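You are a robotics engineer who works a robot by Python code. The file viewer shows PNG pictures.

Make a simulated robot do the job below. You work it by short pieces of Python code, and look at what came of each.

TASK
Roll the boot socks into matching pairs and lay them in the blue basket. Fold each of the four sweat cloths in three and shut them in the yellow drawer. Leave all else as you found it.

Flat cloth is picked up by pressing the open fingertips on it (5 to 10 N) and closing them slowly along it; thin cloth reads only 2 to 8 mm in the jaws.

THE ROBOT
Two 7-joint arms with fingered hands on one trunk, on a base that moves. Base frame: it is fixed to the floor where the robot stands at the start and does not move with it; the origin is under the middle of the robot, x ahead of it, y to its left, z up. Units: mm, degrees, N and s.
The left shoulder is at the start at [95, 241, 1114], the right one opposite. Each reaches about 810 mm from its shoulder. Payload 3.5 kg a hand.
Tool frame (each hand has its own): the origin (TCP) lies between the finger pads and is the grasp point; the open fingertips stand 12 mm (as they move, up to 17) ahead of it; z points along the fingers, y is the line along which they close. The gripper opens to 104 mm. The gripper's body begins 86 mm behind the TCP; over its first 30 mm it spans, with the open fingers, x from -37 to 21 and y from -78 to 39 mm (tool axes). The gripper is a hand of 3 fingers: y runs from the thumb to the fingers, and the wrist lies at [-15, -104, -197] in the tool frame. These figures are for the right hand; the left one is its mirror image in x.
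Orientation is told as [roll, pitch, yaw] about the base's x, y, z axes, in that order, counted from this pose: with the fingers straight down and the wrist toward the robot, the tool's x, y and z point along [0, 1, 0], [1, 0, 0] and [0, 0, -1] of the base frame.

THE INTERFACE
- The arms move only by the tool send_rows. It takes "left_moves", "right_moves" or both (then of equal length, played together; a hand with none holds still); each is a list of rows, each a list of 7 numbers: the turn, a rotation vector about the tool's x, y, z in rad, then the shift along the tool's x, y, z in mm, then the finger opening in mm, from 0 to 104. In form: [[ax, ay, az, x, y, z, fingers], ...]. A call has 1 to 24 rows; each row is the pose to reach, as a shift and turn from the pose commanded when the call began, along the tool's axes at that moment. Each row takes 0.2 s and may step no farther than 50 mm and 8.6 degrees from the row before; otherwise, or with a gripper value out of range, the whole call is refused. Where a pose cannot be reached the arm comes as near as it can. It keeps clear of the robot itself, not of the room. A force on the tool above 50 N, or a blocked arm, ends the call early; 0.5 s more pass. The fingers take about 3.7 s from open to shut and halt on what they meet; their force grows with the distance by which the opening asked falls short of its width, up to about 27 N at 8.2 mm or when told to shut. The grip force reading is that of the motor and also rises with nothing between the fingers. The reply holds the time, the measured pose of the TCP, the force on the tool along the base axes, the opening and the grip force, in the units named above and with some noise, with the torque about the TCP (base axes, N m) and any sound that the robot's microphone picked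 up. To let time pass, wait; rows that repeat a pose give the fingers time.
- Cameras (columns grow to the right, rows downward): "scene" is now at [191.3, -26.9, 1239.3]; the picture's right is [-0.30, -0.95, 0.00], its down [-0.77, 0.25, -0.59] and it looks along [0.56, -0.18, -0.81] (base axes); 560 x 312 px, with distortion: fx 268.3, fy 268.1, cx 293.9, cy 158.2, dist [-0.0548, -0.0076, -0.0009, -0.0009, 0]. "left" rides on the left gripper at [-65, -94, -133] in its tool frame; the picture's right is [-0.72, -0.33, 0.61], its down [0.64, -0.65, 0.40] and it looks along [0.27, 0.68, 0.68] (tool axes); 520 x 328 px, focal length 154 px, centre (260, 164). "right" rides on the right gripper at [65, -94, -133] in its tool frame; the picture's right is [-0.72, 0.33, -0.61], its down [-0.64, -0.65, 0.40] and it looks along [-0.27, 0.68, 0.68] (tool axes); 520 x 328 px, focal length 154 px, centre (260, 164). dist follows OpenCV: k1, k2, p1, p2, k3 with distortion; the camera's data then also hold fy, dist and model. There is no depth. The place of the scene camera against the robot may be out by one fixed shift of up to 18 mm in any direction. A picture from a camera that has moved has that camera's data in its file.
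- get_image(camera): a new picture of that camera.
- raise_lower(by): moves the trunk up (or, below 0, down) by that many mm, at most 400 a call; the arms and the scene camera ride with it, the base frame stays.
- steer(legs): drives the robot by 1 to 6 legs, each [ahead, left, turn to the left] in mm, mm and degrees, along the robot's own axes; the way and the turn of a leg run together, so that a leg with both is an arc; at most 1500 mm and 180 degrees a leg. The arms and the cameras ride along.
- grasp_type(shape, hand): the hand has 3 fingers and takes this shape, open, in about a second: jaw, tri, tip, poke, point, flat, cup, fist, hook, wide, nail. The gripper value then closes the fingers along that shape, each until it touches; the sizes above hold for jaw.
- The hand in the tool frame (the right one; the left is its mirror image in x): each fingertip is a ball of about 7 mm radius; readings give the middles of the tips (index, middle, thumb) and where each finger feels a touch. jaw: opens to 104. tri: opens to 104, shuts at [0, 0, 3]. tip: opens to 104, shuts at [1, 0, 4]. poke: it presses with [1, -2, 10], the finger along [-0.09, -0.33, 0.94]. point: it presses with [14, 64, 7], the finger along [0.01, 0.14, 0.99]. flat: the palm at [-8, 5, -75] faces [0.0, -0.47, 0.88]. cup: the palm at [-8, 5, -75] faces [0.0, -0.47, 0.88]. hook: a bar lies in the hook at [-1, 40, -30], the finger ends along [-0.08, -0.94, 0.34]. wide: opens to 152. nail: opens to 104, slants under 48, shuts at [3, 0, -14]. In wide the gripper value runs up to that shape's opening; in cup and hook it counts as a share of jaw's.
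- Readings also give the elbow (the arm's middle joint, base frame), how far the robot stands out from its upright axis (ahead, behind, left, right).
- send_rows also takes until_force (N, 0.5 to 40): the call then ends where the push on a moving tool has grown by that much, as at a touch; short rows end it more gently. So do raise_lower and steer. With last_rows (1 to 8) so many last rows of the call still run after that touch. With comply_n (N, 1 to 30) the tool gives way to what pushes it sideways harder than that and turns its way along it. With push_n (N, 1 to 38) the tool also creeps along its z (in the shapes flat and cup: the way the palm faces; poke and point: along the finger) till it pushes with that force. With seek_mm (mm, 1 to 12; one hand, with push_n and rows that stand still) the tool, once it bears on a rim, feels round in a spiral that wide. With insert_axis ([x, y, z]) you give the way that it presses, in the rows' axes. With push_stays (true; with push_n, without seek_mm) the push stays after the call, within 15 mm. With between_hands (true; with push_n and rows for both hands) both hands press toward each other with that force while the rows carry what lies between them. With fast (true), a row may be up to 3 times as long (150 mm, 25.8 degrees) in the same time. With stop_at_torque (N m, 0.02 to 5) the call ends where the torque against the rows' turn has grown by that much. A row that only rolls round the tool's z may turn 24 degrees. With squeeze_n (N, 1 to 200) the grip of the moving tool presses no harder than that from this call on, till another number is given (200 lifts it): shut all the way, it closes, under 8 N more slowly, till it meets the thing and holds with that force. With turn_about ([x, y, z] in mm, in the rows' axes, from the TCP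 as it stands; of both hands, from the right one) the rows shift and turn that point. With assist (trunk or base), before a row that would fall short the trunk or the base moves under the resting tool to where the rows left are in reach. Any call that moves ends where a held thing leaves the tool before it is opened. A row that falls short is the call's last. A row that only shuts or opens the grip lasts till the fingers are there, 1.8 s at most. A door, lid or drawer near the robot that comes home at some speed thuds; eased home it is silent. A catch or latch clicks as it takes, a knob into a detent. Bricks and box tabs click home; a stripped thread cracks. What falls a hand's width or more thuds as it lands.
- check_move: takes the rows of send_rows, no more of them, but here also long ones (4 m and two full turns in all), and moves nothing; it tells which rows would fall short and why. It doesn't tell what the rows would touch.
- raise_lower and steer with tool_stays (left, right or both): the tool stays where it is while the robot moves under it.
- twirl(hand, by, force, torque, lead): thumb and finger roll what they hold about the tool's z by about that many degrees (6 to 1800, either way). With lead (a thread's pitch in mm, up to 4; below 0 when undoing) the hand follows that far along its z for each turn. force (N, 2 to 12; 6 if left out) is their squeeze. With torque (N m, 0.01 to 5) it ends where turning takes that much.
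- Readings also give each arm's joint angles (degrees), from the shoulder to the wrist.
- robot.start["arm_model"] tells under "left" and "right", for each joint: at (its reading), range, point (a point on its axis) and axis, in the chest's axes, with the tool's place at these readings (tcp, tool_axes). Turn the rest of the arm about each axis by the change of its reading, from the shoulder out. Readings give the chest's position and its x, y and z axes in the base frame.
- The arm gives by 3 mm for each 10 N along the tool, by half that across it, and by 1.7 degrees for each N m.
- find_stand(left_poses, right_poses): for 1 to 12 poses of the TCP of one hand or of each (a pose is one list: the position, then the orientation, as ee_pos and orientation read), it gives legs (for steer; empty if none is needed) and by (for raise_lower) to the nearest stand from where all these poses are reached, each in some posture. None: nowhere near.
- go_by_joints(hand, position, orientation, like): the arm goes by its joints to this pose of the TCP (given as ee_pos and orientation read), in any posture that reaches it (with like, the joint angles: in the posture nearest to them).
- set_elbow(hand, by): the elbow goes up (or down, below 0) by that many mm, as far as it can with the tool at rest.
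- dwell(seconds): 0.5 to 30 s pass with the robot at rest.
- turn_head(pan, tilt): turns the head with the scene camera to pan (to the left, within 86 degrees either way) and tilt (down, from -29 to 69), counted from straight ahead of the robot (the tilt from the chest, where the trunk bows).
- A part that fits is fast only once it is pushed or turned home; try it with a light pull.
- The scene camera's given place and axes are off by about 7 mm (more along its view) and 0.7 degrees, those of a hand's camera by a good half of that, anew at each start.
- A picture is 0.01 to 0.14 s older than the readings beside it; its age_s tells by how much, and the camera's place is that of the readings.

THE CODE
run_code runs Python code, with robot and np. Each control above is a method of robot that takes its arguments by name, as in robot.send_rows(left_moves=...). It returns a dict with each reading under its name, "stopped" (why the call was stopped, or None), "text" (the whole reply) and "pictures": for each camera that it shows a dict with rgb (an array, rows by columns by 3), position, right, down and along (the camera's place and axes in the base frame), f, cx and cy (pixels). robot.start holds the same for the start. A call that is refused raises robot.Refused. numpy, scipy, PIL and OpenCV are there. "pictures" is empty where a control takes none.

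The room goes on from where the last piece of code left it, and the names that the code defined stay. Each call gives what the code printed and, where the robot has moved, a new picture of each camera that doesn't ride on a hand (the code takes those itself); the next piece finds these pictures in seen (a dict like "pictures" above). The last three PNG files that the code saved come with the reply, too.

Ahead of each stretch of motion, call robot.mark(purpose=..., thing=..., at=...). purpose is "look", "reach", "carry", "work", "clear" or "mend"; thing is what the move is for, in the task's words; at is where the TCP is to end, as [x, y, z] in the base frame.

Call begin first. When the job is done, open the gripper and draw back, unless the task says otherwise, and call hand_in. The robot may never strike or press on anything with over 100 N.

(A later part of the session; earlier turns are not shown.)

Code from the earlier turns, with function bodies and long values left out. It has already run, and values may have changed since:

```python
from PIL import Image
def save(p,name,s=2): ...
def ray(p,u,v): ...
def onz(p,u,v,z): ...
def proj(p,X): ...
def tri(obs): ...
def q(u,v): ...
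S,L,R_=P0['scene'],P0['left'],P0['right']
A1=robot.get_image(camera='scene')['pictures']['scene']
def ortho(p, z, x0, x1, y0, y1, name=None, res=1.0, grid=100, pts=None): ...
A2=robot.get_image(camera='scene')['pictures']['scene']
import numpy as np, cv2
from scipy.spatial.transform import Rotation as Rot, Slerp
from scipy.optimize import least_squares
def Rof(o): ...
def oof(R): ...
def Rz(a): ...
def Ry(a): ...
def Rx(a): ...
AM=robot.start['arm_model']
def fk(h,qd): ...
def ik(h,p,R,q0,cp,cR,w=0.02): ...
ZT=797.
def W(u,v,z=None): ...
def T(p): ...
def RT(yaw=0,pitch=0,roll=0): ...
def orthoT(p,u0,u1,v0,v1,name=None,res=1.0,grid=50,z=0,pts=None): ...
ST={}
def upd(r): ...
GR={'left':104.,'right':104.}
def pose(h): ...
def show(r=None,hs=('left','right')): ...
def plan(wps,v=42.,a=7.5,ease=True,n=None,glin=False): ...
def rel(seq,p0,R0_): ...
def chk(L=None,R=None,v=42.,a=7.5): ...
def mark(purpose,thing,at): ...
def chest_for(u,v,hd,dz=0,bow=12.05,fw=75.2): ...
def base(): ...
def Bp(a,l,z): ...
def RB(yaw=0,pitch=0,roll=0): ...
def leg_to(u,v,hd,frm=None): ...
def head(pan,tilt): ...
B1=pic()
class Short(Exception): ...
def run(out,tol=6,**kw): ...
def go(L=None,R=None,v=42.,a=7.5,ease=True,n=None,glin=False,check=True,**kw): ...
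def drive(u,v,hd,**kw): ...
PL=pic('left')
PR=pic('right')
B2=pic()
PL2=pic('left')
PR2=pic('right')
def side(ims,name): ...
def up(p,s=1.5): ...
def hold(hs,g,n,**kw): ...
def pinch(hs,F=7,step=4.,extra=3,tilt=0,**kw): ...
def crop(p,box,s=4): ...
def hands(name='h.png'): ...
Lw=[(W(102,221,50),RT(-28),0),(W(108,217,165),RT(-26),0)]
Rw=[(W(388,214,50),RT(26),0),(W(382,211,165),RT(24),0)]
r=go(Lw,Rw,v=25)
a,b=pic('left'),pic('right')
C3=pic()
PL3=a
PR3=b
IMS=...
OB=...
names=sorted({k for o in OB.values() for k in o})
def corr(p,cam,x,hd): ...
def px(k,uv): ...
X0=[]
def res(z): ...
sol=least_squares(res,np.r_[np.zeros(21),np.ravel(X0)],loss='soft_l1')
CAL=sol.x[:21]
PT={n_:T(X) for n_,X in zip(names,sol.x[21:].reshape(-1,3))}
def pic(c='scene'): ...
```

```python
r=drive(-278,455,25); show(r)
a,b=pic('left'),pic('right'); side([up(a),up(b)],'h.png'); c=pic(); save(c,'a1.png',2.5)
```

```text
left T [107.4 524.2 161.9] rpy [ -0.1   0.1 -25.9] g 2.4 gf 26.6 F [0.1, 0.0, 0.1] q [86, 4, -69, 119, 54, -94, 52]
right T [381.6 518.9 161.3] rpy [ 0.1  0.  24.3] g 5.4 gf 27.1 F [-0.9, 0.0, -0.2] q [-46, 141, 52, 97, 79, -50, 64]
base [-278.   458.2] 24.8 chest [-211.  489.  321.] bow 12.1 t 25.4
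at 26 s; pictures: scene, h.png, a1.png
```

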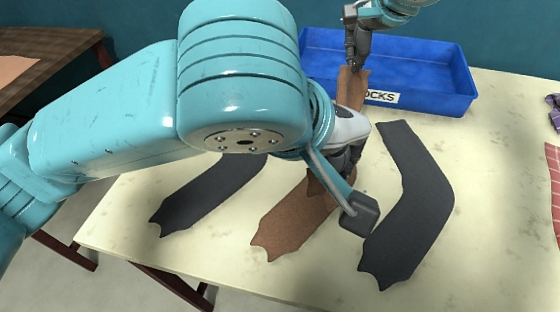

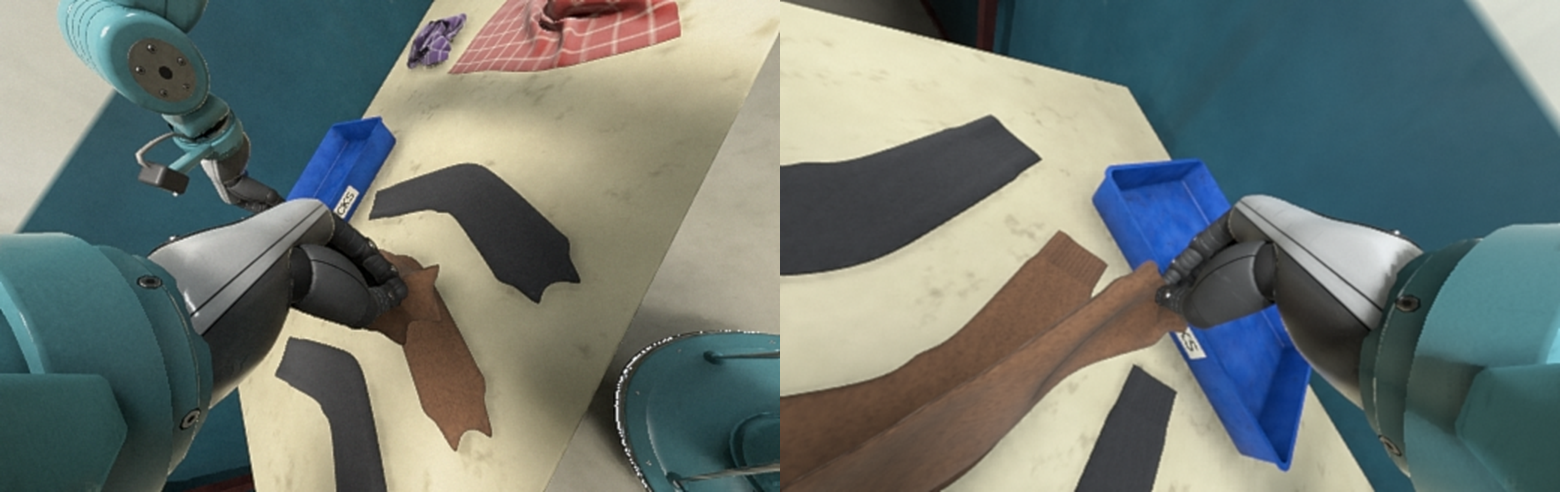

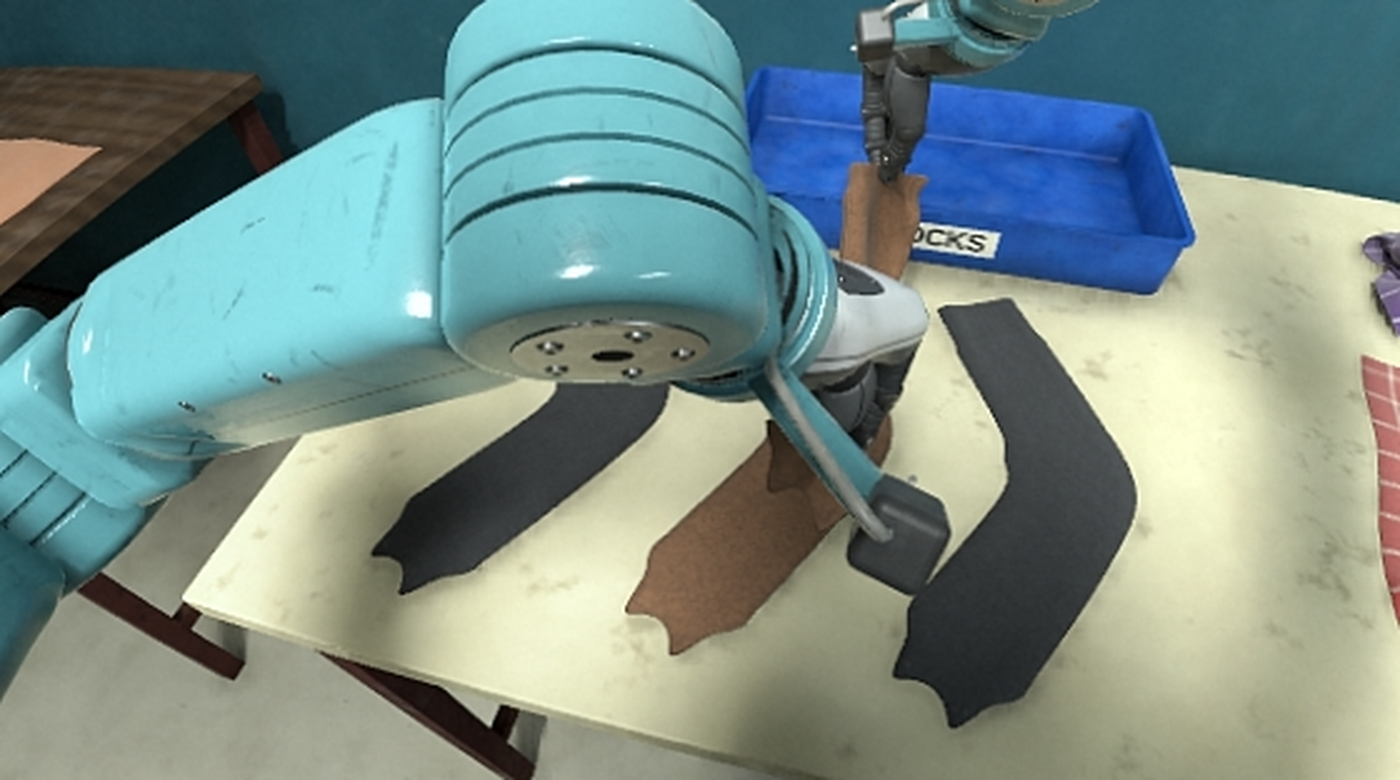

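```python
arc=[(508,122),(540,95),(575,58),(592,27)]
Lw=[(W(111,v,z),RT(-28,-1),0) for v,z in arc]; Rw=[(W(384,v+2,z),RT(26,-1),0) for v,z in arc]
mark('carry','brown boot sock',Rw[-1][0])
r=go(Lw,Rw,v=18); show(r)
a,b=pic('left'),pic('right'); side([up(a),up(b)],'h.png'); c=pic()
side([orthoT(p,0,520,430,780,res=0.75,z=7) for p in (c,a,b)],'o1.png')
```

```text
right hand would fall short: row 9, 10, 11 (row 9: joint 1, 2 at its end (1 is at the shoulder); short by 19.0 mm and 0.0 degrees; another posture of the arm reaches the last pose; with assist the robot looks for a place from which the rows are in reach)
left fingertips at the last pose, as now bent (base frame): [[774.0, 571.0, 824.0], [792.0, 579.0, 821.0], [779.0, 577.0, 824.0]]
right fingertips at the last pose, as now bent (base frame): [[1057.0, 549.0, 821.0], [1057.0, 535.0, 823.0], [1046.0, 543.0, 824.0]]
Traceback (most recent call last):
  File "code14", line 5, in <module>
    r=go(Lw,Rw,v=18); show(r)
  File "code7", line 27, in go
    if 'fall short' in c: print(c); raise Short('check failed, nothing moved')
                                    ^^^^^^^^^^^^^^^^^^^^^^^^^^^^^^^^^^^^^^^^^^
Short: check failed, nothing moved
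at 26 s; pictures: scene
```

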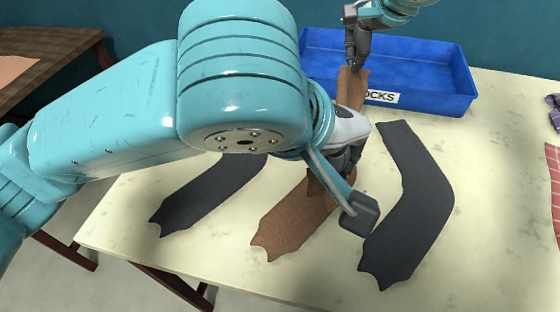

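```python
for rl,pt in [(10,-1),(10,-8),(14,-8),(18,-10)]:
    Rw=[(W(384,v+2,z),RT(26,pt*f,rl*f),0) for (v,z),f in zip(arc,[.3,.6,.9,1])]
    t=chk(Lw,Rw,v=18)
    print(rl,pt,t.split('\n')[0])
    if 'fall short' not in t: break
r=go(Lw,Rw,v=18); show(r)
a,b=pic('left'),pic('right'); side([up(a),up(b)],'h.png'); c=pic()
side([orthoT(p,0,520,430,780,res=0.75,z=7) for p in (c,a,b)],'o1.png')
```

```text
10 -1 right hand would fall short: row 10, 11 (row 10: joint 1, 2 at its end (1 is at the shoulder); short by 14.0 mm and 0.0 degrees; another posture of the arm reaches the last pose; with assist the robot looks for a place from which the rows are in reach)
10 -8 right hand would fall short: row 10, 11 (row 10: joint 1, 2 at its end (1 is at the shoulder); short by 4.0 mm and 0.0 degrees; another posture of the arm reaches the last pose; with assist the robot looks for a place from which the rows are in reach)
14 -8 right hand would fall short: row 11 (row 11: joint 1, 2 at its end (1 is at the shoulder); short by 5.0 mm and 0.0 degrees; another posture of the arm reaches the last pose; with assist the robot looks for a place from which the rows are in reach)
18 -10 every row is in reach
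  | left joints allow a turn about the tool's z of: [200.0, -120.0]
  | right joints allow a turn about the tool's z of: [0.0, -10.0]
left T [110.7 592.2  26.8] rpy [  0.1  -0.8 -27.7] g 2.4 gf 27.2 F [-0.5, 0.2, -0.2] q [72, 22, -79, 121, 40, -74, 41]
right T [384.  593.8  26.7] rpy [ 18. -10.  26.] g 5.4 gf 27.4 F [-0.4, 0.9, 0.3] q [-67, 146, 47, 90, 30, -24, 114]
base [-278.1  458.6] 24.8 chest [-211.  489.  322.] bow 12.0 t 28.5
at 29 s; pictures: scene, h.png, o1.png
```

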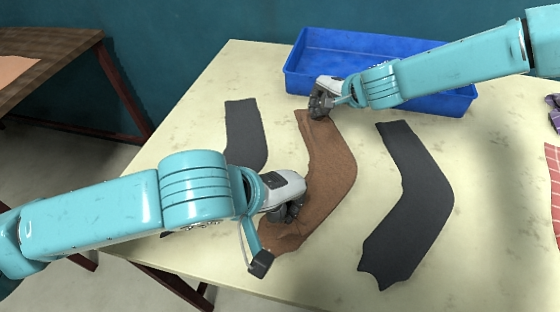

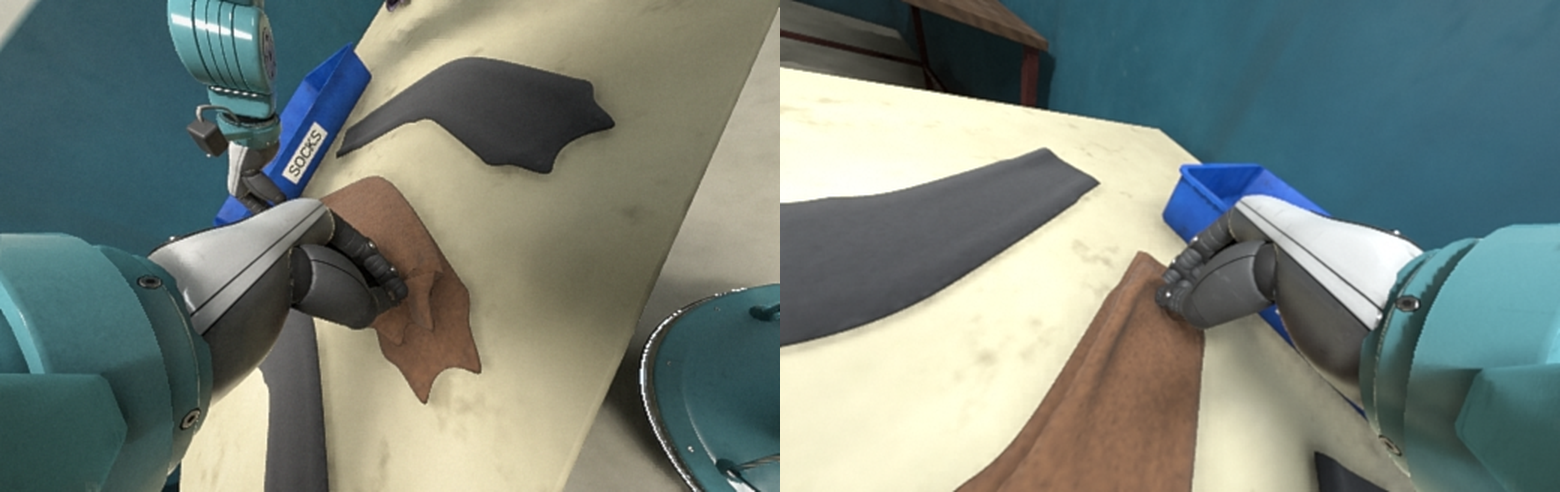

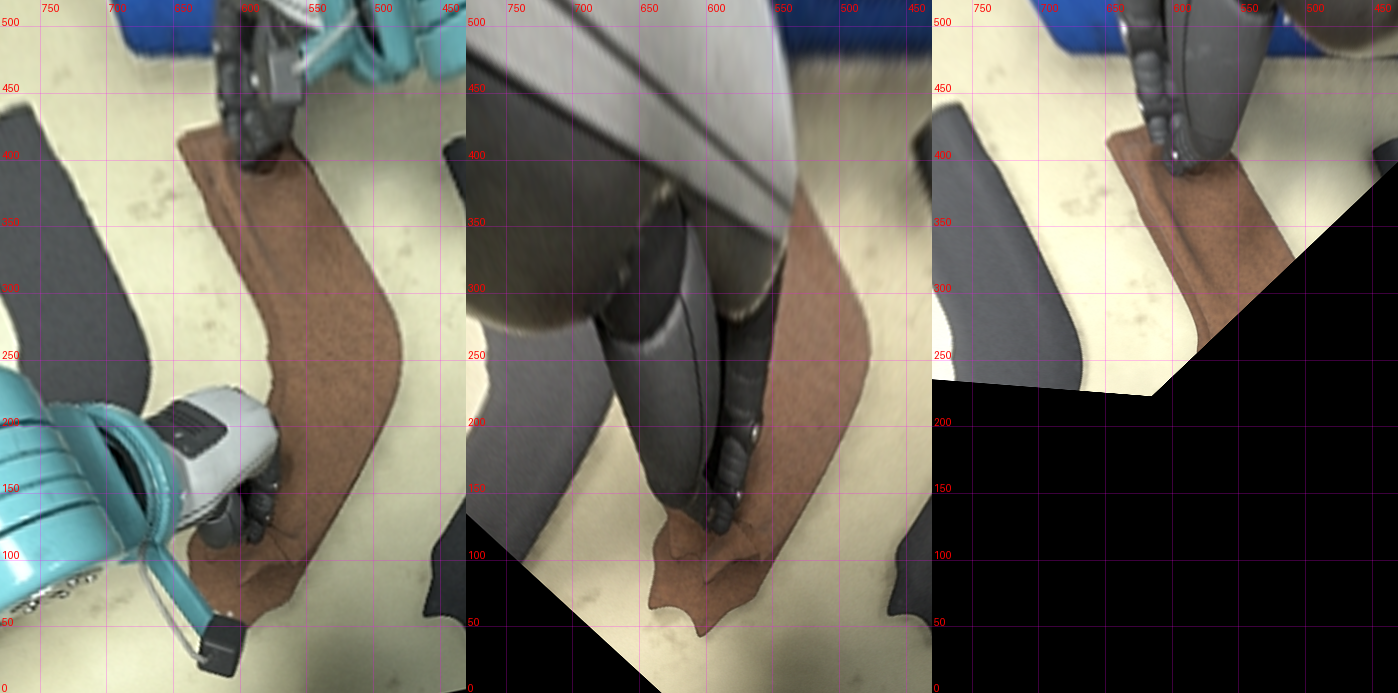

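```python
mark('clear','brown boot sock',W(350,560,160))
r=go([(W(99,598,25),RT(-28,-1),30)],[(W(391,595,28),RT(26,-10,18),30)],n=6,ease=False,glin=True,check=False); show(r)
r=go([(W(97,600,55),RT(-28,-1),40),(W(85,615,75),RT(-28,-1),40)],[(W(388,590,65),RT(26,-8,14),40),(W(290,420,190),RT(26,0,0),40)]); show(r)
a,b=pic('left'),pic('right'); side([up(a),up(b)],'h.png'); c=pic()
side([orthoT(p,0,520,430,780,res=0.75,z=9) for p in (c,a,b)],'o1.png')
```

```text
| left joints allow a turn about the tool's z of: [210.0, -120.0]
  | right joints allow a turn about the tool's z of: [0.0, -10.0]
left T [ 99.4 597.7  24.9] rpy [ -0.1  -1.  -28.1] g 27.9 gf 0.1 F [0.4, -0.4, -0.2] q [71, 24, -80, 123, 39, -73, 42]
right T [390.4 593.7  29.2] rpy [ 18.  -10.   26.1] g 27.9 gf 0.1 F [-0.4, 0.6, -0.2] q [-66, 147, 46, 89, 31, -22, 113]
base [-278.   458.6] 24.8 chest [-211.  489.  322.] bow 12.0 t 30.3
  | left joints allow a turn about the tool's z of: [210.0, -110.0]
  | right joints allow a turn about the tool's z of: [100.0, -170.0]
left T [ 84.8 615.8  75.3] rpy [ -0.1  -1.  -28.1] g 37.5 gf 0.0 F [-0.2, -0.2, -0.9] q [76, 28, -75, 130, 48, -78, 43]
right T [290.4 421.8 189.2] rpy [ 0.1  0.1 26. ] g 37.5 gf 0.0 F [0.1, -0.1, 0.2] q [-23, 121, 40, 126, 76, -56, 66]
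base [-278.   458.6] 24.8 chest [-211.  489.  321.] bow 12.1 t 32.9
at 33 s; pictures: scene, h.png, o1.png
```

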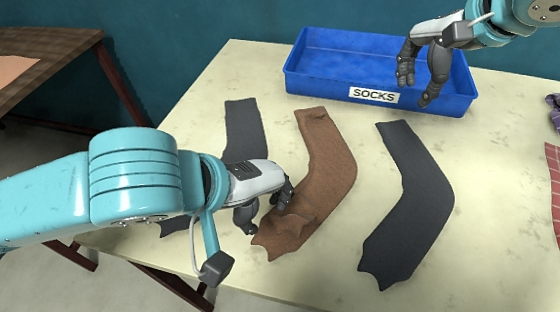

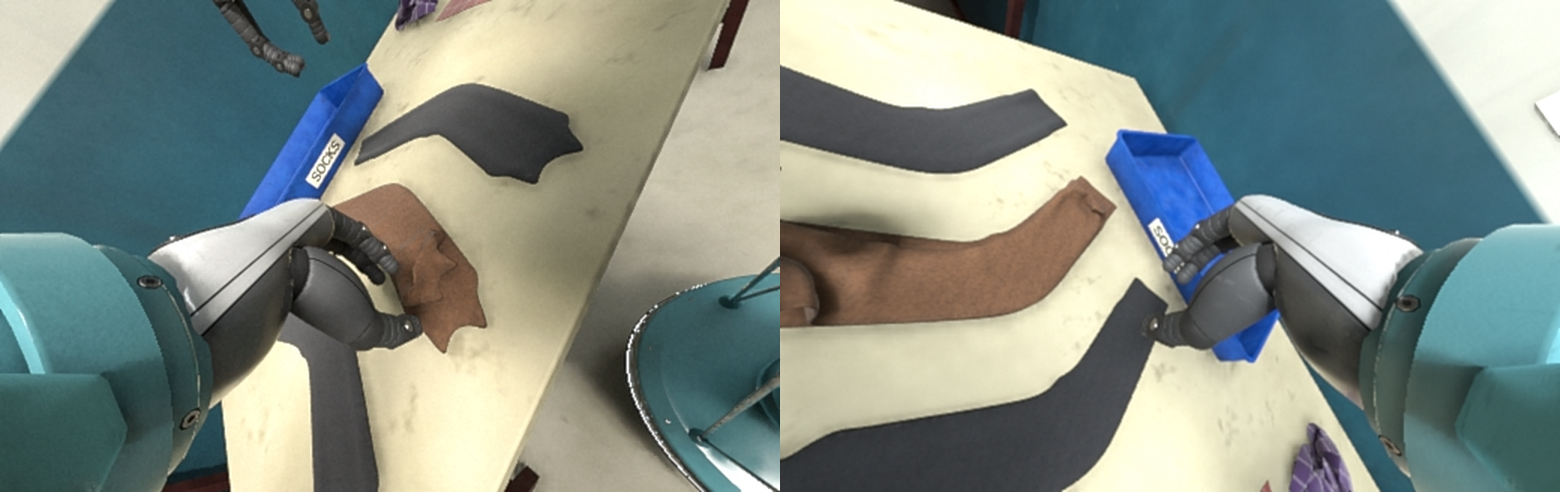

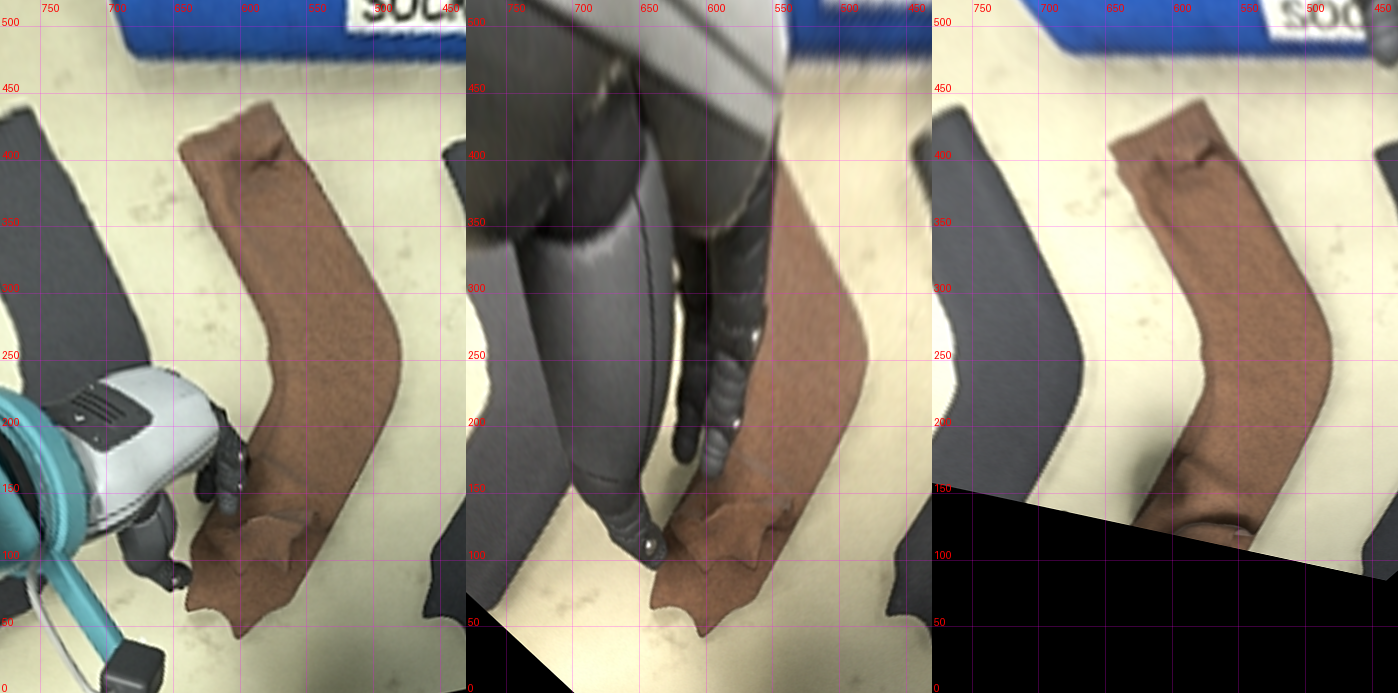

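```python
def avg(cam,n=6):
    ps=[pic(cam) for _ in range(n)]; p=dict(ps[0]); p['rgb']=np.mean([x['rgb'] for x in ps],0).round().astype(np.uint8); return p
def enh(I,lo=1,hi=99):
    a=np.asarray(I).astype(float); a=(a/255)**0.75; l,h=np.percentile(a,[lo,hi]); return Image.fromarray((np.clip((a-l)/(h-l),0,1)*255).astype(np.uint8))
def zoom(p,c,half=60,size=520):
    uv=proj(p,[c])[0]; d=np.linalg.norm(np.array(c)-p['position']); hp=half/d*p['f']
    M=np.array([[2*hp/size,0,uv[0]-hp],[0,2*hp/size,uv[1]-hp]])
    return Image.fromarray(cv2.warpAffine(p['rgb'],M,(size,size),flags=cv2.INTER_LANCZOS4|cv2.WARP_INVERSE_MAP))
def look(c,half=90,cams=('scene','left','right'),name='z.png',size=520):
    ps=[avg(k) for k in cams]; side([enh(zoom(p,c,half,size)) for p in ps],name); return ps
ps=look(W(115,590,15))
```

```text
at 33 s; pictures: z.png
```

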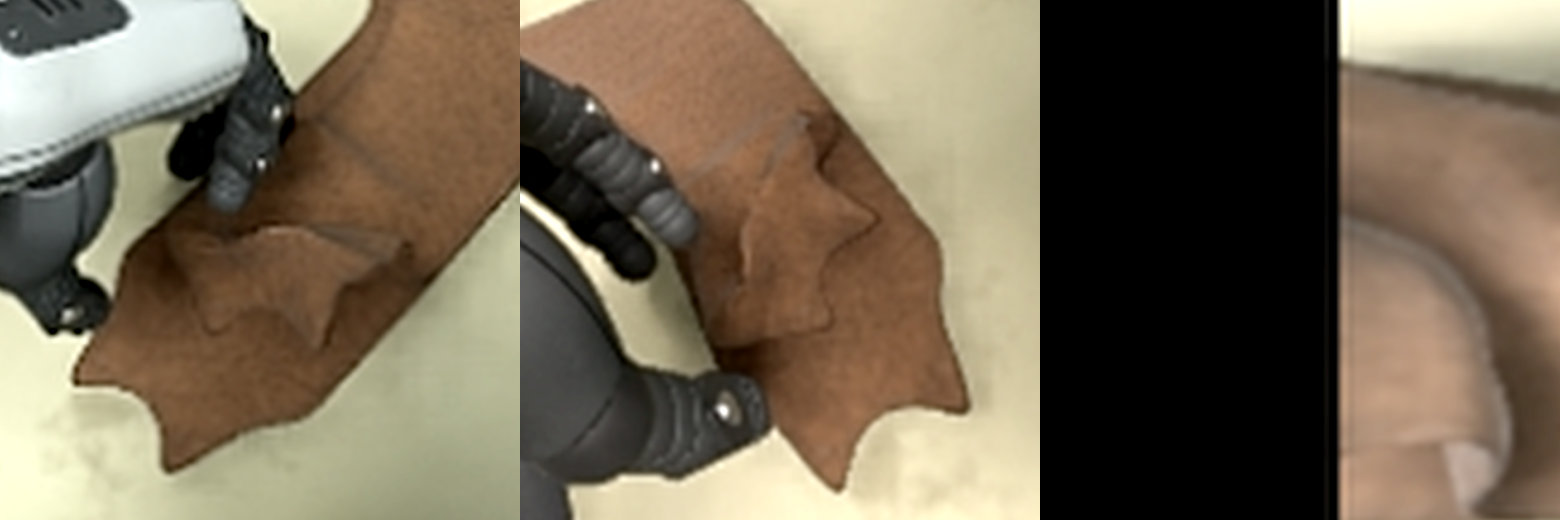

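```python
def P6(p,R): return [float(x) for x in (*p,*oof(R))]
spots=[(80,607,-28),(170,560,-28),(260,530,0),(400,602,26)]
poses=[(W(u,v,z),RT(y,p)) for u,v,y in spots for p,z in((-35,25),(20,50),(70,40))]
for h in('left','right'):
    print(h,robot.find_stand(**{h+'_poses':[P6(*x) for x in poses]})['text'].replace('\n',' '))
def sweep(h,stand,dz=0,q0=None,verbose=True):
    cp,cR=chest_for(*stand,dz=dz); worst=0
    for u,v,y in spots:
        qq=np.array(q0 if q0 is not None else [50,30,-50,100,20,-80,20.]); line=[]
        for p in (-35,-10,15,40,55,70):
            qq,e,ea,pts=ik(h,W(u+p*0.5,v,35),RT(y,p),qq,cp,cR); worst=max(worst,e+ea*5)
            if p in(-35,70): line.append(f"{qq.round().astype(int).tolist()} e{e:.0f}/{ea:.0f} elz{pts[3][2]-ZT:.0f}")
        if verbose: print('  ',u,' -> '.join(line))
    return worst
for h in('left','right'):
    print(h); sweep(h,(-278,458,25))
```

```text
left legs: [[150.0, 0.0, 0.0], [0.0, 0.0, -90.0]] by: 200.0
right legs: [[675.0, 525.0, 0.0], [0.0, 0.0, -30.0]] by: -100.0
left
   80 [21, 37, -53, 138, 8, -40, 23] e0/0 elz68 -> [88, -21, -92, 40, 84, -113, 10] e14/2 elz250
   170 [33, 20, -58, 121, 10, -44, 21] e0/0 elz50 -> [91, -21, -90, 40, 85, -107, 10] e84/11 elz265
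   260 [40, -3, -66, 99, -28, -63, 52] e0/0 elz56 -> [93, -21, -90, 29, 97, -97, 30] e129/18 elz276
   400 [70, -21, -79, 47, -19, -67, 88] e0/0 elz178 -> [94, -21, -81, 11, 94, -87, 40] e184/26 elz285
right
   80 [9, -21, -62, 97, -93, -113, 72] e15/3 elz44 -> [50, 19, -37, 97, 74, -109, 108] e0/0 elz100
   170 [20, -13, -54, 103, -83, -113, 67] e0/0 elz33 -> [117, -21, 145, 76, -113, -82, 13] e14/2 elz366
   260 [32, 21, -58, 124, -44, -101, 69] e0/0 elz50 -> [87, 5, -45, 11, 61, -111, 30] e9/1 elz258
   400 [39, 21, -37, 101, -15, -54, 49] e0/0 elz71 -> [94, 1, -69, 11, 72, -101, 11] e129/17 elz283
at 33 s; pictures: scene
```

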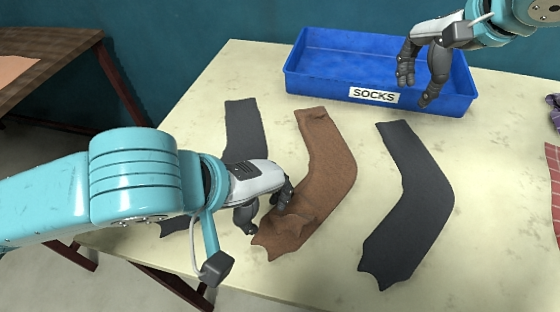

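```python
lo_,hi_=np.array(AM['left']['range']).T
def margin(qq): return float(np.min(np.minimum(qq-lo_,hi_-qq)))
def ikm(h,p,R,q0,cp,cR):
    # IK that also keeps away from the joint limits
    pc=cR.T@(np.array(p)-cp); Rc=cR.T@R
    def f(qd):
        a,b,_=fk(h,qd); m=np.minimum(qd-lo_,hi_-qd)
        return np.r_[a-pc,Rot.from_matrix(b@Rc.T).as_rotvec()*300,0.01*(qd-q0),0.08*np.maximum(0,25-m)]
    s=least_squares(f,np.clip(q0,lo_+1,hi_-1),bounds=(lo_,hi_),max_nfev=25,xtol=1e-3,ftol=1e-3)
    e=f(s.x); return s.x,np.linalg.norm(e[:6]),fk(h,s.x)[2]
import time,itertools
def score(h,stand,spots,pmax=65):
    cp,cR=chest_for(*stand); m=99; near=999
    for u,v,y in spots:
        qq=np.array([50,30,-50,100,20,-80,20.])
        for p in (-33,15,pmax):
            d=(p+33)*0.4
            qq,e,pts=ikm(h,W(u+d*np.cos(np.radians(y)),v+d*np.sin(np.radians(y)),35),RT(y,p),qq,cp,cR)
            m=min(m,margin(qq)-3*e); w=pts[5]; near=min(near,np.hypot(w[0],max(0,abs(w[1])-110)))
            if m<0: return m,near
    return m,near
t0=time.time(); out=[]
sp=[(80,607,-28),(170,560,-28),(170,560,15)]
for h in('left','right'):
    for hd in (-50,-25,0,25,50):
        for u in(-230,-300):
            for v in (300,400,500,600,700,800,900):
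                m,nr=score(h,(u,v,hd),sp)
                if m>0: out.append((round(m),round(nr),h,u,v,hd))
print(time.time()-t0)
for o in sorted(out,reverse=True)[:30]: print(o)
```

```text
6.499117612838745
at 33 s; pictures: none, as the robot has not moved
```

```python
def score(h,stand,spots,ps=(-33,15,60),dz=0,bow=12,rev=False,verbose=False):
    cp,cR=chest_for(*stand,dz=dz,bow=bow,fw=75.2*bow/12); m=99; near=999
    for u,v,y in spots:
        qq=np.array([50,30,-50,100,20,-80,20.])
        for p in ps:
            d=(p-ps[0])*0.4
            R=RT(y,p)@(Rz(180) if rev else np.eye(3))
            qq,e,pts=ikm(h,W(u+d*np.cos(np.radians(y)),v+d*np.sin(np.radians(y)),35),R,qq,cp,cR)
            m=min(m,margin(qq)-max(0,e-1)); w=pts[5]; near=min(near,np.hypot(w[0],max(0,abs(w[1])-110)))
            if verbose: print(u,y,p,qq.round().astype(int).tolist(),round(e,1),'wr',w.round(),'elz',round((cR@pts[3]+cp)[2]-ZT))
            if m<-30 and not verbose: return m,near
    return m,near
t0=time.time(); out=[]
sp=[(80,607,-28),(150,570,-28),(150,570,5)]
for dz,bow in((0,12),(100,5),(180,0)):
  for h in('left','right'):
    for hd in (-60,-30,0,25,50):
        for u in(-230,-300):
            for v in (300,400,500,600,700,800,900):
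                m,nr=score(h,(u,v,hd),sp,dz=dz,bow=bow)
                if m>-30: out.append((round(m),round(nr),h,u,v,hd,dz))
print(time.time()-t0)
for dz in(0,100,180):
    for o in sorted([o for o in out if o[-1]==dz],reverse=True)[:10]: print(o)
```

```text
51.06338548660278
(7, 244, 'left', -230, 300, 25, 0)
(2, 179, 'right', -230, 900, -30, 0)
(1, 196, 'left', -230, 400, 25, 0)
(-15, 130, 'right', -230, 800, -30, 0)
(-18, 107, 'left', -230, 600, 0, 0)
(-20, 174, 'left', -300, 600, 0, 0)
(-24, 81, 'right', -230, 700, -30, 0)
(-26, 200, 'right', -300, 900, 0, 0)
(-28, 222, 'left', -230, 300, -30, 0)
(-29, 301, 'left', -300, 300, 25, 0)
(16, 237, 'left', -230, 300, 0, 100)
(13, 171, 'left', -230, 500, 0, 100)
(12, 186, 'left', -230, 400, 0, 100)
(9, 123, 'right', -230, 800, 0, 100)
(7, 168, 'right', -300, 700, 25, 100)
(7, 155, 'left', -300, 600, -30, 100)
(7, 123, 'right', -230, 700, 0, 100)
(6, 194, 'left', -300, 500, -30, 100)
(6, 193, 'right', -300, 800, 0, 100)
(5, 179, 'left', -300, 800, -60, 100)
(23, 212, 'left', -300, 400, -30, 180)
(23, 198, 'left', -300, 500, -30, 180)
(18, 193, 'right', -300, 900, 25, 180)
(18, 155, 'right', -300, 800, 25, 180)
(17, 216, 'left', -230, 300, -30, 180)
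(17, 173, 'right', -300, 600, 50, 180)
(14, 146, 'right', -230, 600, 25, 180)
(14, 143, 'right', -230, 900, 25, 180)
(14, 132, 'left', -230, 500, -30, 180)
(14, 112, 'right', -230, 700, 25, 180)
at 33 s; pictures: none, as the robot has not moved
```

```python
ZI={}
def look(c,half=90,cams=('scene','left','right'),name='z.png',size=520):
    ps=[avg(k) for k in cams]; side([enh(zoom(p,c,half,size)) for p in ps],name)
    ZI.update(ps=ps,c=c,half=half,size=size); return ps
def zp(x,y):
    i=int(x//ZI['size']); p=ZI['ps'][i]; x-=i*ZI['size']; c=ZI['c']
    uv=proj(p,[c])[0]; hp=ZI['half']/np.linalg.norm(np.array(c)-p['position'])*p['f']
    return p,uv[0]-hp+x*2*hp/ZI['size'],uv[1]-hp+y*2*hp/ZI['size']
def zt(*pts):
    X,e=tri([zp(*a) for a in pts]); return T(X).round(1),e
def zz(x,y,z): return T(onz(*zp(x,y),ZT+z)).round(1)
ZI.update(ps=ps,c=W(115,590,15),half=90,size=520)
print('flap L',zt((215,330),(830,326)));print('flap R',zt((322,348),(878,217)));print('notch',zt((270,305),(825,262)))
print('ridge',zt((275,228),(748,235)));print('ridge R',zt((408,245),(808,118)))
print('low L',zt((75,382),(840,490)),'low R',zt((168,472),(968,411)),'low notch',zt((145,402),(880,425)))
```

```text
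flap L (array([ 92.5, 600.8,   4.1]), [0.8, 0.8])
flap R (array([ 90.3, 563.4,  12.5]), [0.5, 0.5])
notch (array([102.1, 583.6,  10.1]), [0.1, 0.1])
ridge (array([123.4, 587.1,  25. ]), [0.9, 0.9])
ridge R (array([126.8, 541.7,  23.4]), [0.2, 0.2])
low L (array([ 63.2, 640.1,   8.2]), [0.9, 0.9]) low R (array([ 44.4, 603.2,   0.1]), [0.8, 0.8]) low notch (array([ 68.7, 619.8,  -9.3]), [1.5, 1.5])
at 33 s; pictures: none, as the robot has not moved
```

```python
def dirv(y): return np.array([np.cos(np.radians(y)),np.sin(np.radians(y))])
y=-38; c=np.array([131,569.])
mark('work','brown boot sock',W(*c,20))
r=go([(W(*(c+[-5,4]),58),RT(y,-2),40),(W(*c,25),RT(y,-2),40)],v=25)
r=hold(['left'],40,3,push_n=3.5); show(r,['left'])
p,R=pose('left'); t=T(p)
r=go([(W(*(t[:2]-27*dirv(y)),t[2]),R,94)],n=11,ease=False,glin=True,push_n=3.5); show(r,['left'])
print(ST['left_fingertips'])
ps=look(W(100,595,15),cams=('scene','left'))
```

```text
| left_mean force: [-0.09, -0.33, 0.32]
  | right_mean force: [-0.17, -0.18, 0.12]
  | left joints allow a turn about the tool's z of: [190.0, -70.0]
left T [131.1 568.3  20.5] rpy [ -0.   -2.1 -38. ] g 37.8 gf 0.0 F [-0.1, 0.0, 0.8] q [72, 18, -80, 113, 46, -66, 29]
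base [-278.   458.6] 24.8 chest [-211.  489.  321.] bow 12.1 t 35.6
  | left joints allow a turn about the tool's z of: [200.0, -70.0]
left T [110.2 585.3  16.3] rpy [  0.   -2.2 -38. ] g 95.7 gf 6.6 F [-0.4, 0.3, 1.2] q [71, 23, -80, 118, 45, -66, 29]
base [-278.   458.6] 24.8 chest [-211.  489.  321.] bow 12.1 t 38.4
[[-6.0, 55.2, 4.1], [10.7, 58.8, 2.9], [-0.9, -59.8, 0.3]]
at 39 s; pictures: scene, z.png
```

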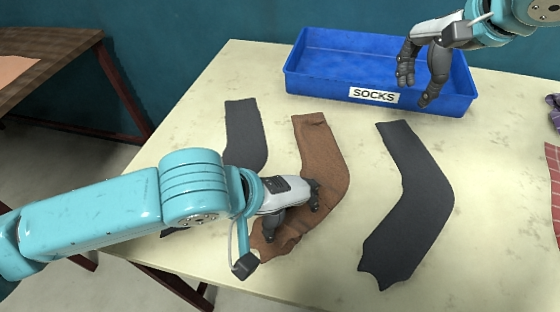

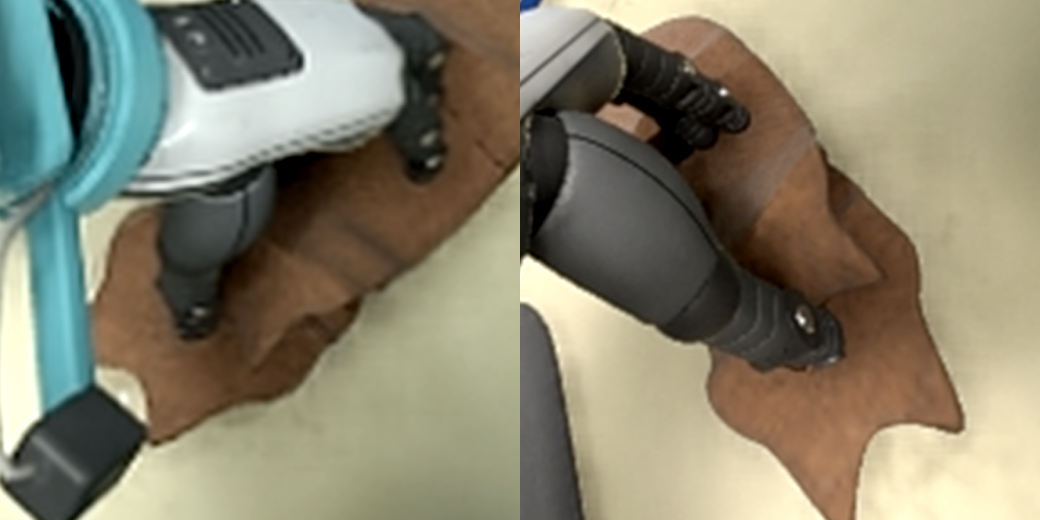

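```python
p,R=pose('left'); t=T(p)
mark('clear','brown boot sock',W(110,700,110))
r=go([(W(t[0],t[1],55),R,90),(W(120,700,100),RT(-28,-1),40)]); show(r,['left'])
ps=look(W(100,595,15),cams=('scene','left'))
side([orthoT(p,0,520,430,900,res=0.75,z=9) for p in ps],'o1.png')
```

```text
| left joints allow a turn about the tool's z of: [190.0, -140.0]
left T [120.5 699.7  99.6] rpy [  0.2  -1.3 -28.1] g 39.6 gf 0.0 F [-0.7, -0.2, -0.2] q [78, 38, -67, 122, 61, -72, 26]
base [-278.   458.6] 24.8 chest [-211.  489.  321.] bow 12.1 t 41.2
at 41 s; pictures: scene, z.png, o1.png
```

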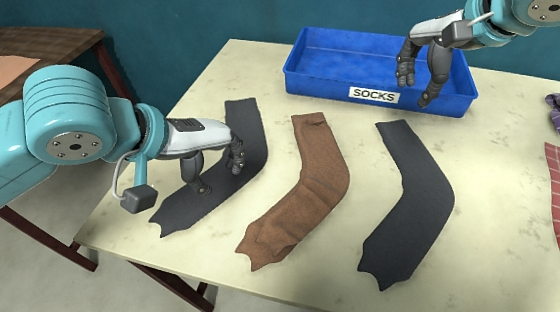

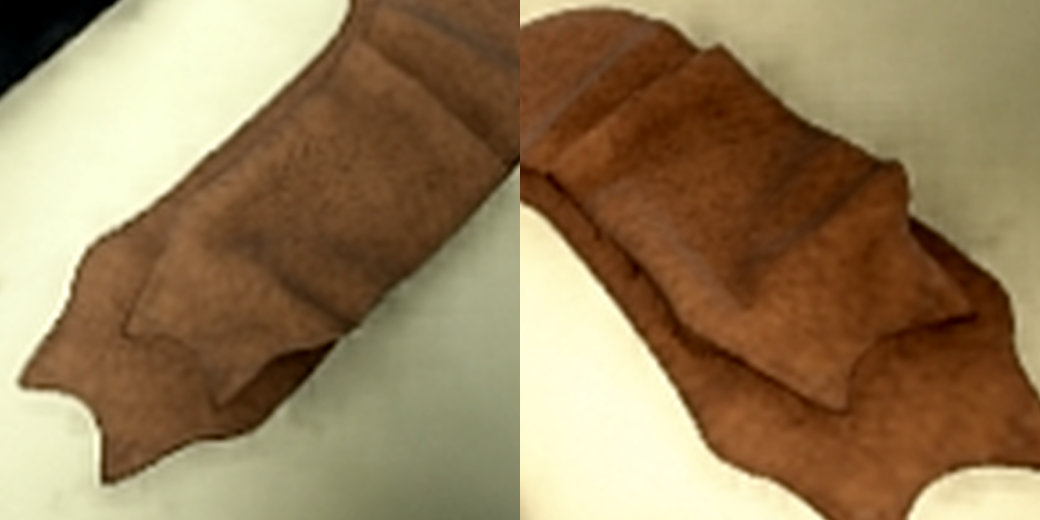

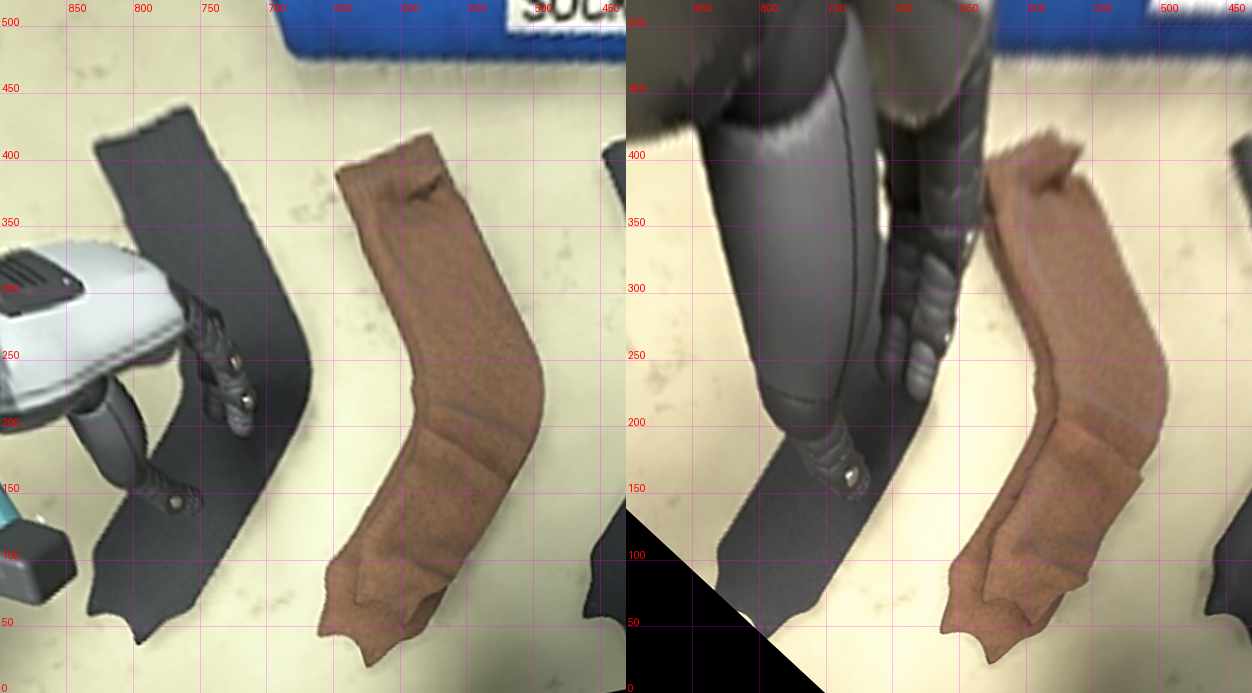

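```python
mark('reach','grey boot sock',W(395,783,55))
r=drive(-278,700,25,tool_stays='left'); show(r)
cp,cR=np.array(ST['chest position']),np.array(ST['chest axes']).T
tp,tR=W(360,750,170),RT(26,-2)
qq,e,pts=ikm('right',tp,tR,np.array([48,35,-30,90,23,-81,23.]),cp,cR); print(qq,e,T(cR@pts[3]+cp))
r=upd(robot.go_by_joints(hand='right',position=[float(x) for x in tp],orientation=[float(x) for x in oof(tR)],like=[float(x) for x in qq])); show(r)
```

```text
left T [119.8 696.5  99.1] rpy [  0.2  -1.3 -27.9] g 39.6 gf 0.0 F [-0.7, -0.3, 0.2] q [81, -5, -79, 110, 42, -86, 53]
right T [288.6 662.1 189.5] rpy [ 0.1  0.1 26.1] g 37.5 gf 0.1 F [-0.6, -0.1, 0.2] q [-23, 121, 40, 126, 76, -56, 66]
base [-280.8  696.3] 25.0 chest [-212.  728.  321.] bow 12.1 t 46.8
[ 71.1  35.3 -36.8 104.9  40.7 -98.2  38.3] 0.11888913771725884 [185.4 472.1 204.4]
left T [119.9 696.6  99.1] rpy [  0.2  -1.3 -28. ] g 39.6 gf 0.1 F [-0.4, 0.2, -0.4] q [81, -5, -79, 110, 42, -86, 53]
right T [360.1 750.5 170.1] rpy [ 0.  -1.7 25.8] g 37.5 gf 0.1 F [0.1, -0.3, 0.0] q [71, 34, -36, 105, 40, -99, 38]
base [-280.8  696.4] 25.0 chest [-212.  728.  320.] bow 12.1 t 50.0
at 50 s; pictures: scene
```

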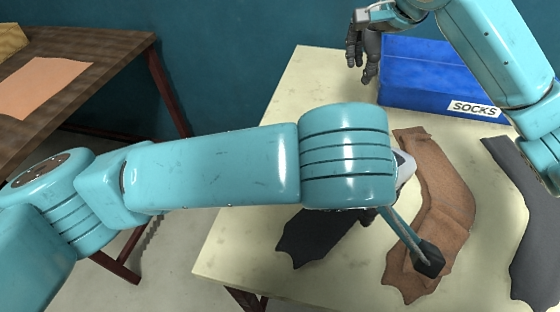

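```python
r=go([(W(100,765,85),RT(-28,-1.5),32),(W(86,797,42),RT(-28,-1.5),32)],[(W(385,775,100),RT(26,-1.5),32),(W(396,783,42),RT(26,-1.5),32)]); show(r)
a,b=pic('left'),pic('right'); c=pic()
tips=lambda h:[T(pose(h)[0]+pose(h)[1]@np.array(x)) for x in ST[h+'_fingertips']]
side([orthoT(a,0,160,720,880,res=0.3,z=5,grid=20,pts=tips('left')),orthoT(b,320,480,710,870,res=0.3,z=5,grid=20,pts=tips('right'))],'o1.png')
```

```text
| left joints allow a turn about the tool's z of: [210.0, -110.0]
  | right joints allow a turn about the tool's z of: [100.0, -90.0]
left T [ 85.1 796.6  42.1] rpy [  0.1  -1.4 -28. ] g 31.2 gf 0.1 F [-0.2, 0.0, -0.2] q [75, 18, -83, 126, 38, -78, 50]
right T [396.5 782.9  42. ] rpy [ 0.1 -1.7 26.2] g 32.4 gf 0.1 F [-0.5, -0.2, 0.1] q [61, 30, -42, 90, 30, -79, 35]
base [-280.8  696.4] 25.0 chest [-212.  728.  321.] bow 12.0 t 51.5
at 51 s; pictures: scene, o1.png
```

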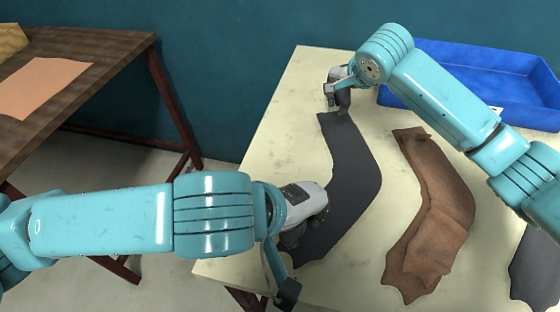

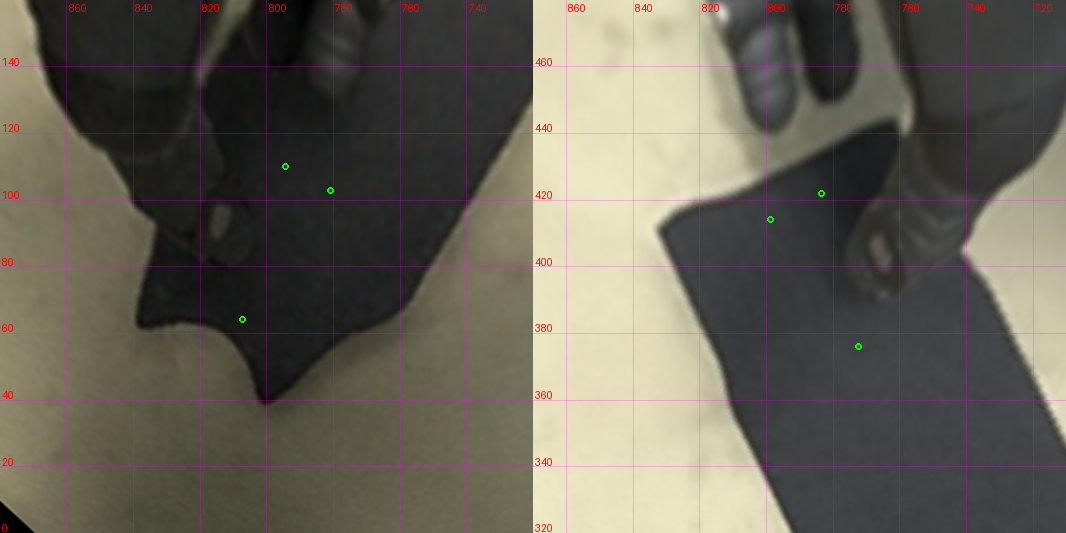

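```python
r=go([(W(81,800,19),RT(-28,-1.5),32)],[(W(402,787,19),RT(26,-1.5),32)],v=14)
mark('work','grey boot sock',W(402,787,14))
r=hold(['left','right'],32,3,push_n=7)
r=pinch(['left','right'],F=7,extra=1); show(r)
if min(ST['left_gripper_width'],ST['right_gripper_width'])>1.2:
    mark('carry','grey boot sock',W(386,400,160))
    r=go([(W(89,796,50),RT(-28),0),(W(96,792,160),RT(-26),0)],[(W(394,783,50),RT(26),0),(W(388,780,160),RT(24),0)],v=28); show(r)
hands()
```

```text
| left_mean force: [0.4, -0.3, 6.63]
  | right_mean force: [-0.23, -0.17, 6.21]
  | left joints allow a turn about the tool's z of: [220.0, -50.0]
  | right joints allow a turn about the tool's z of: [90.0, -80.0]
left T [ 82.8 799.6  14.8] rpy [ -0.2  -2.1 -27.9] g 6.0 gf 27.1 F [1.0, 0.2, 8.2] q [71, 19, -86, 124, 33, -74, 50]
right T [401.9 787.4  14.3] rpy [ 0.1 -2.  26.1] g 3.9 gf 26.6 F [-0.1, -0.9, 7.3] q [59, 28, -42, 86, 28, -74, 34]
base [-280.7  696.5] 25.0 chest [-213.  728.  321.] bow 12.0 t 57.7
  | left joints allow a turn about the tool's z of: [210.0, -130.0]
  | right joints allow a turn about the tool's z of: [100.0, -90.0]
left T [ 95.9 791.5 155.9] rpy [ -0.1   0.5 -26.2] g 0.6 gf 26.7 F [0.6, -0.3, -0.9] q [88, 10, -70, 123, 57, -91, 52]
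right T [388.7 780.3 155.9] rpy [-0.3  0.3 23.9] g 3.9 gf 26.4 F [0.3, -0.2, -0.1] q [74, 27, -38, 92, 35, -97, 35]
base [-280.8  696.4] 25.0 chest [-212.  728.  320.] bow 12.1 t 59.7
at 60 s; pictures: scene, h.png
```

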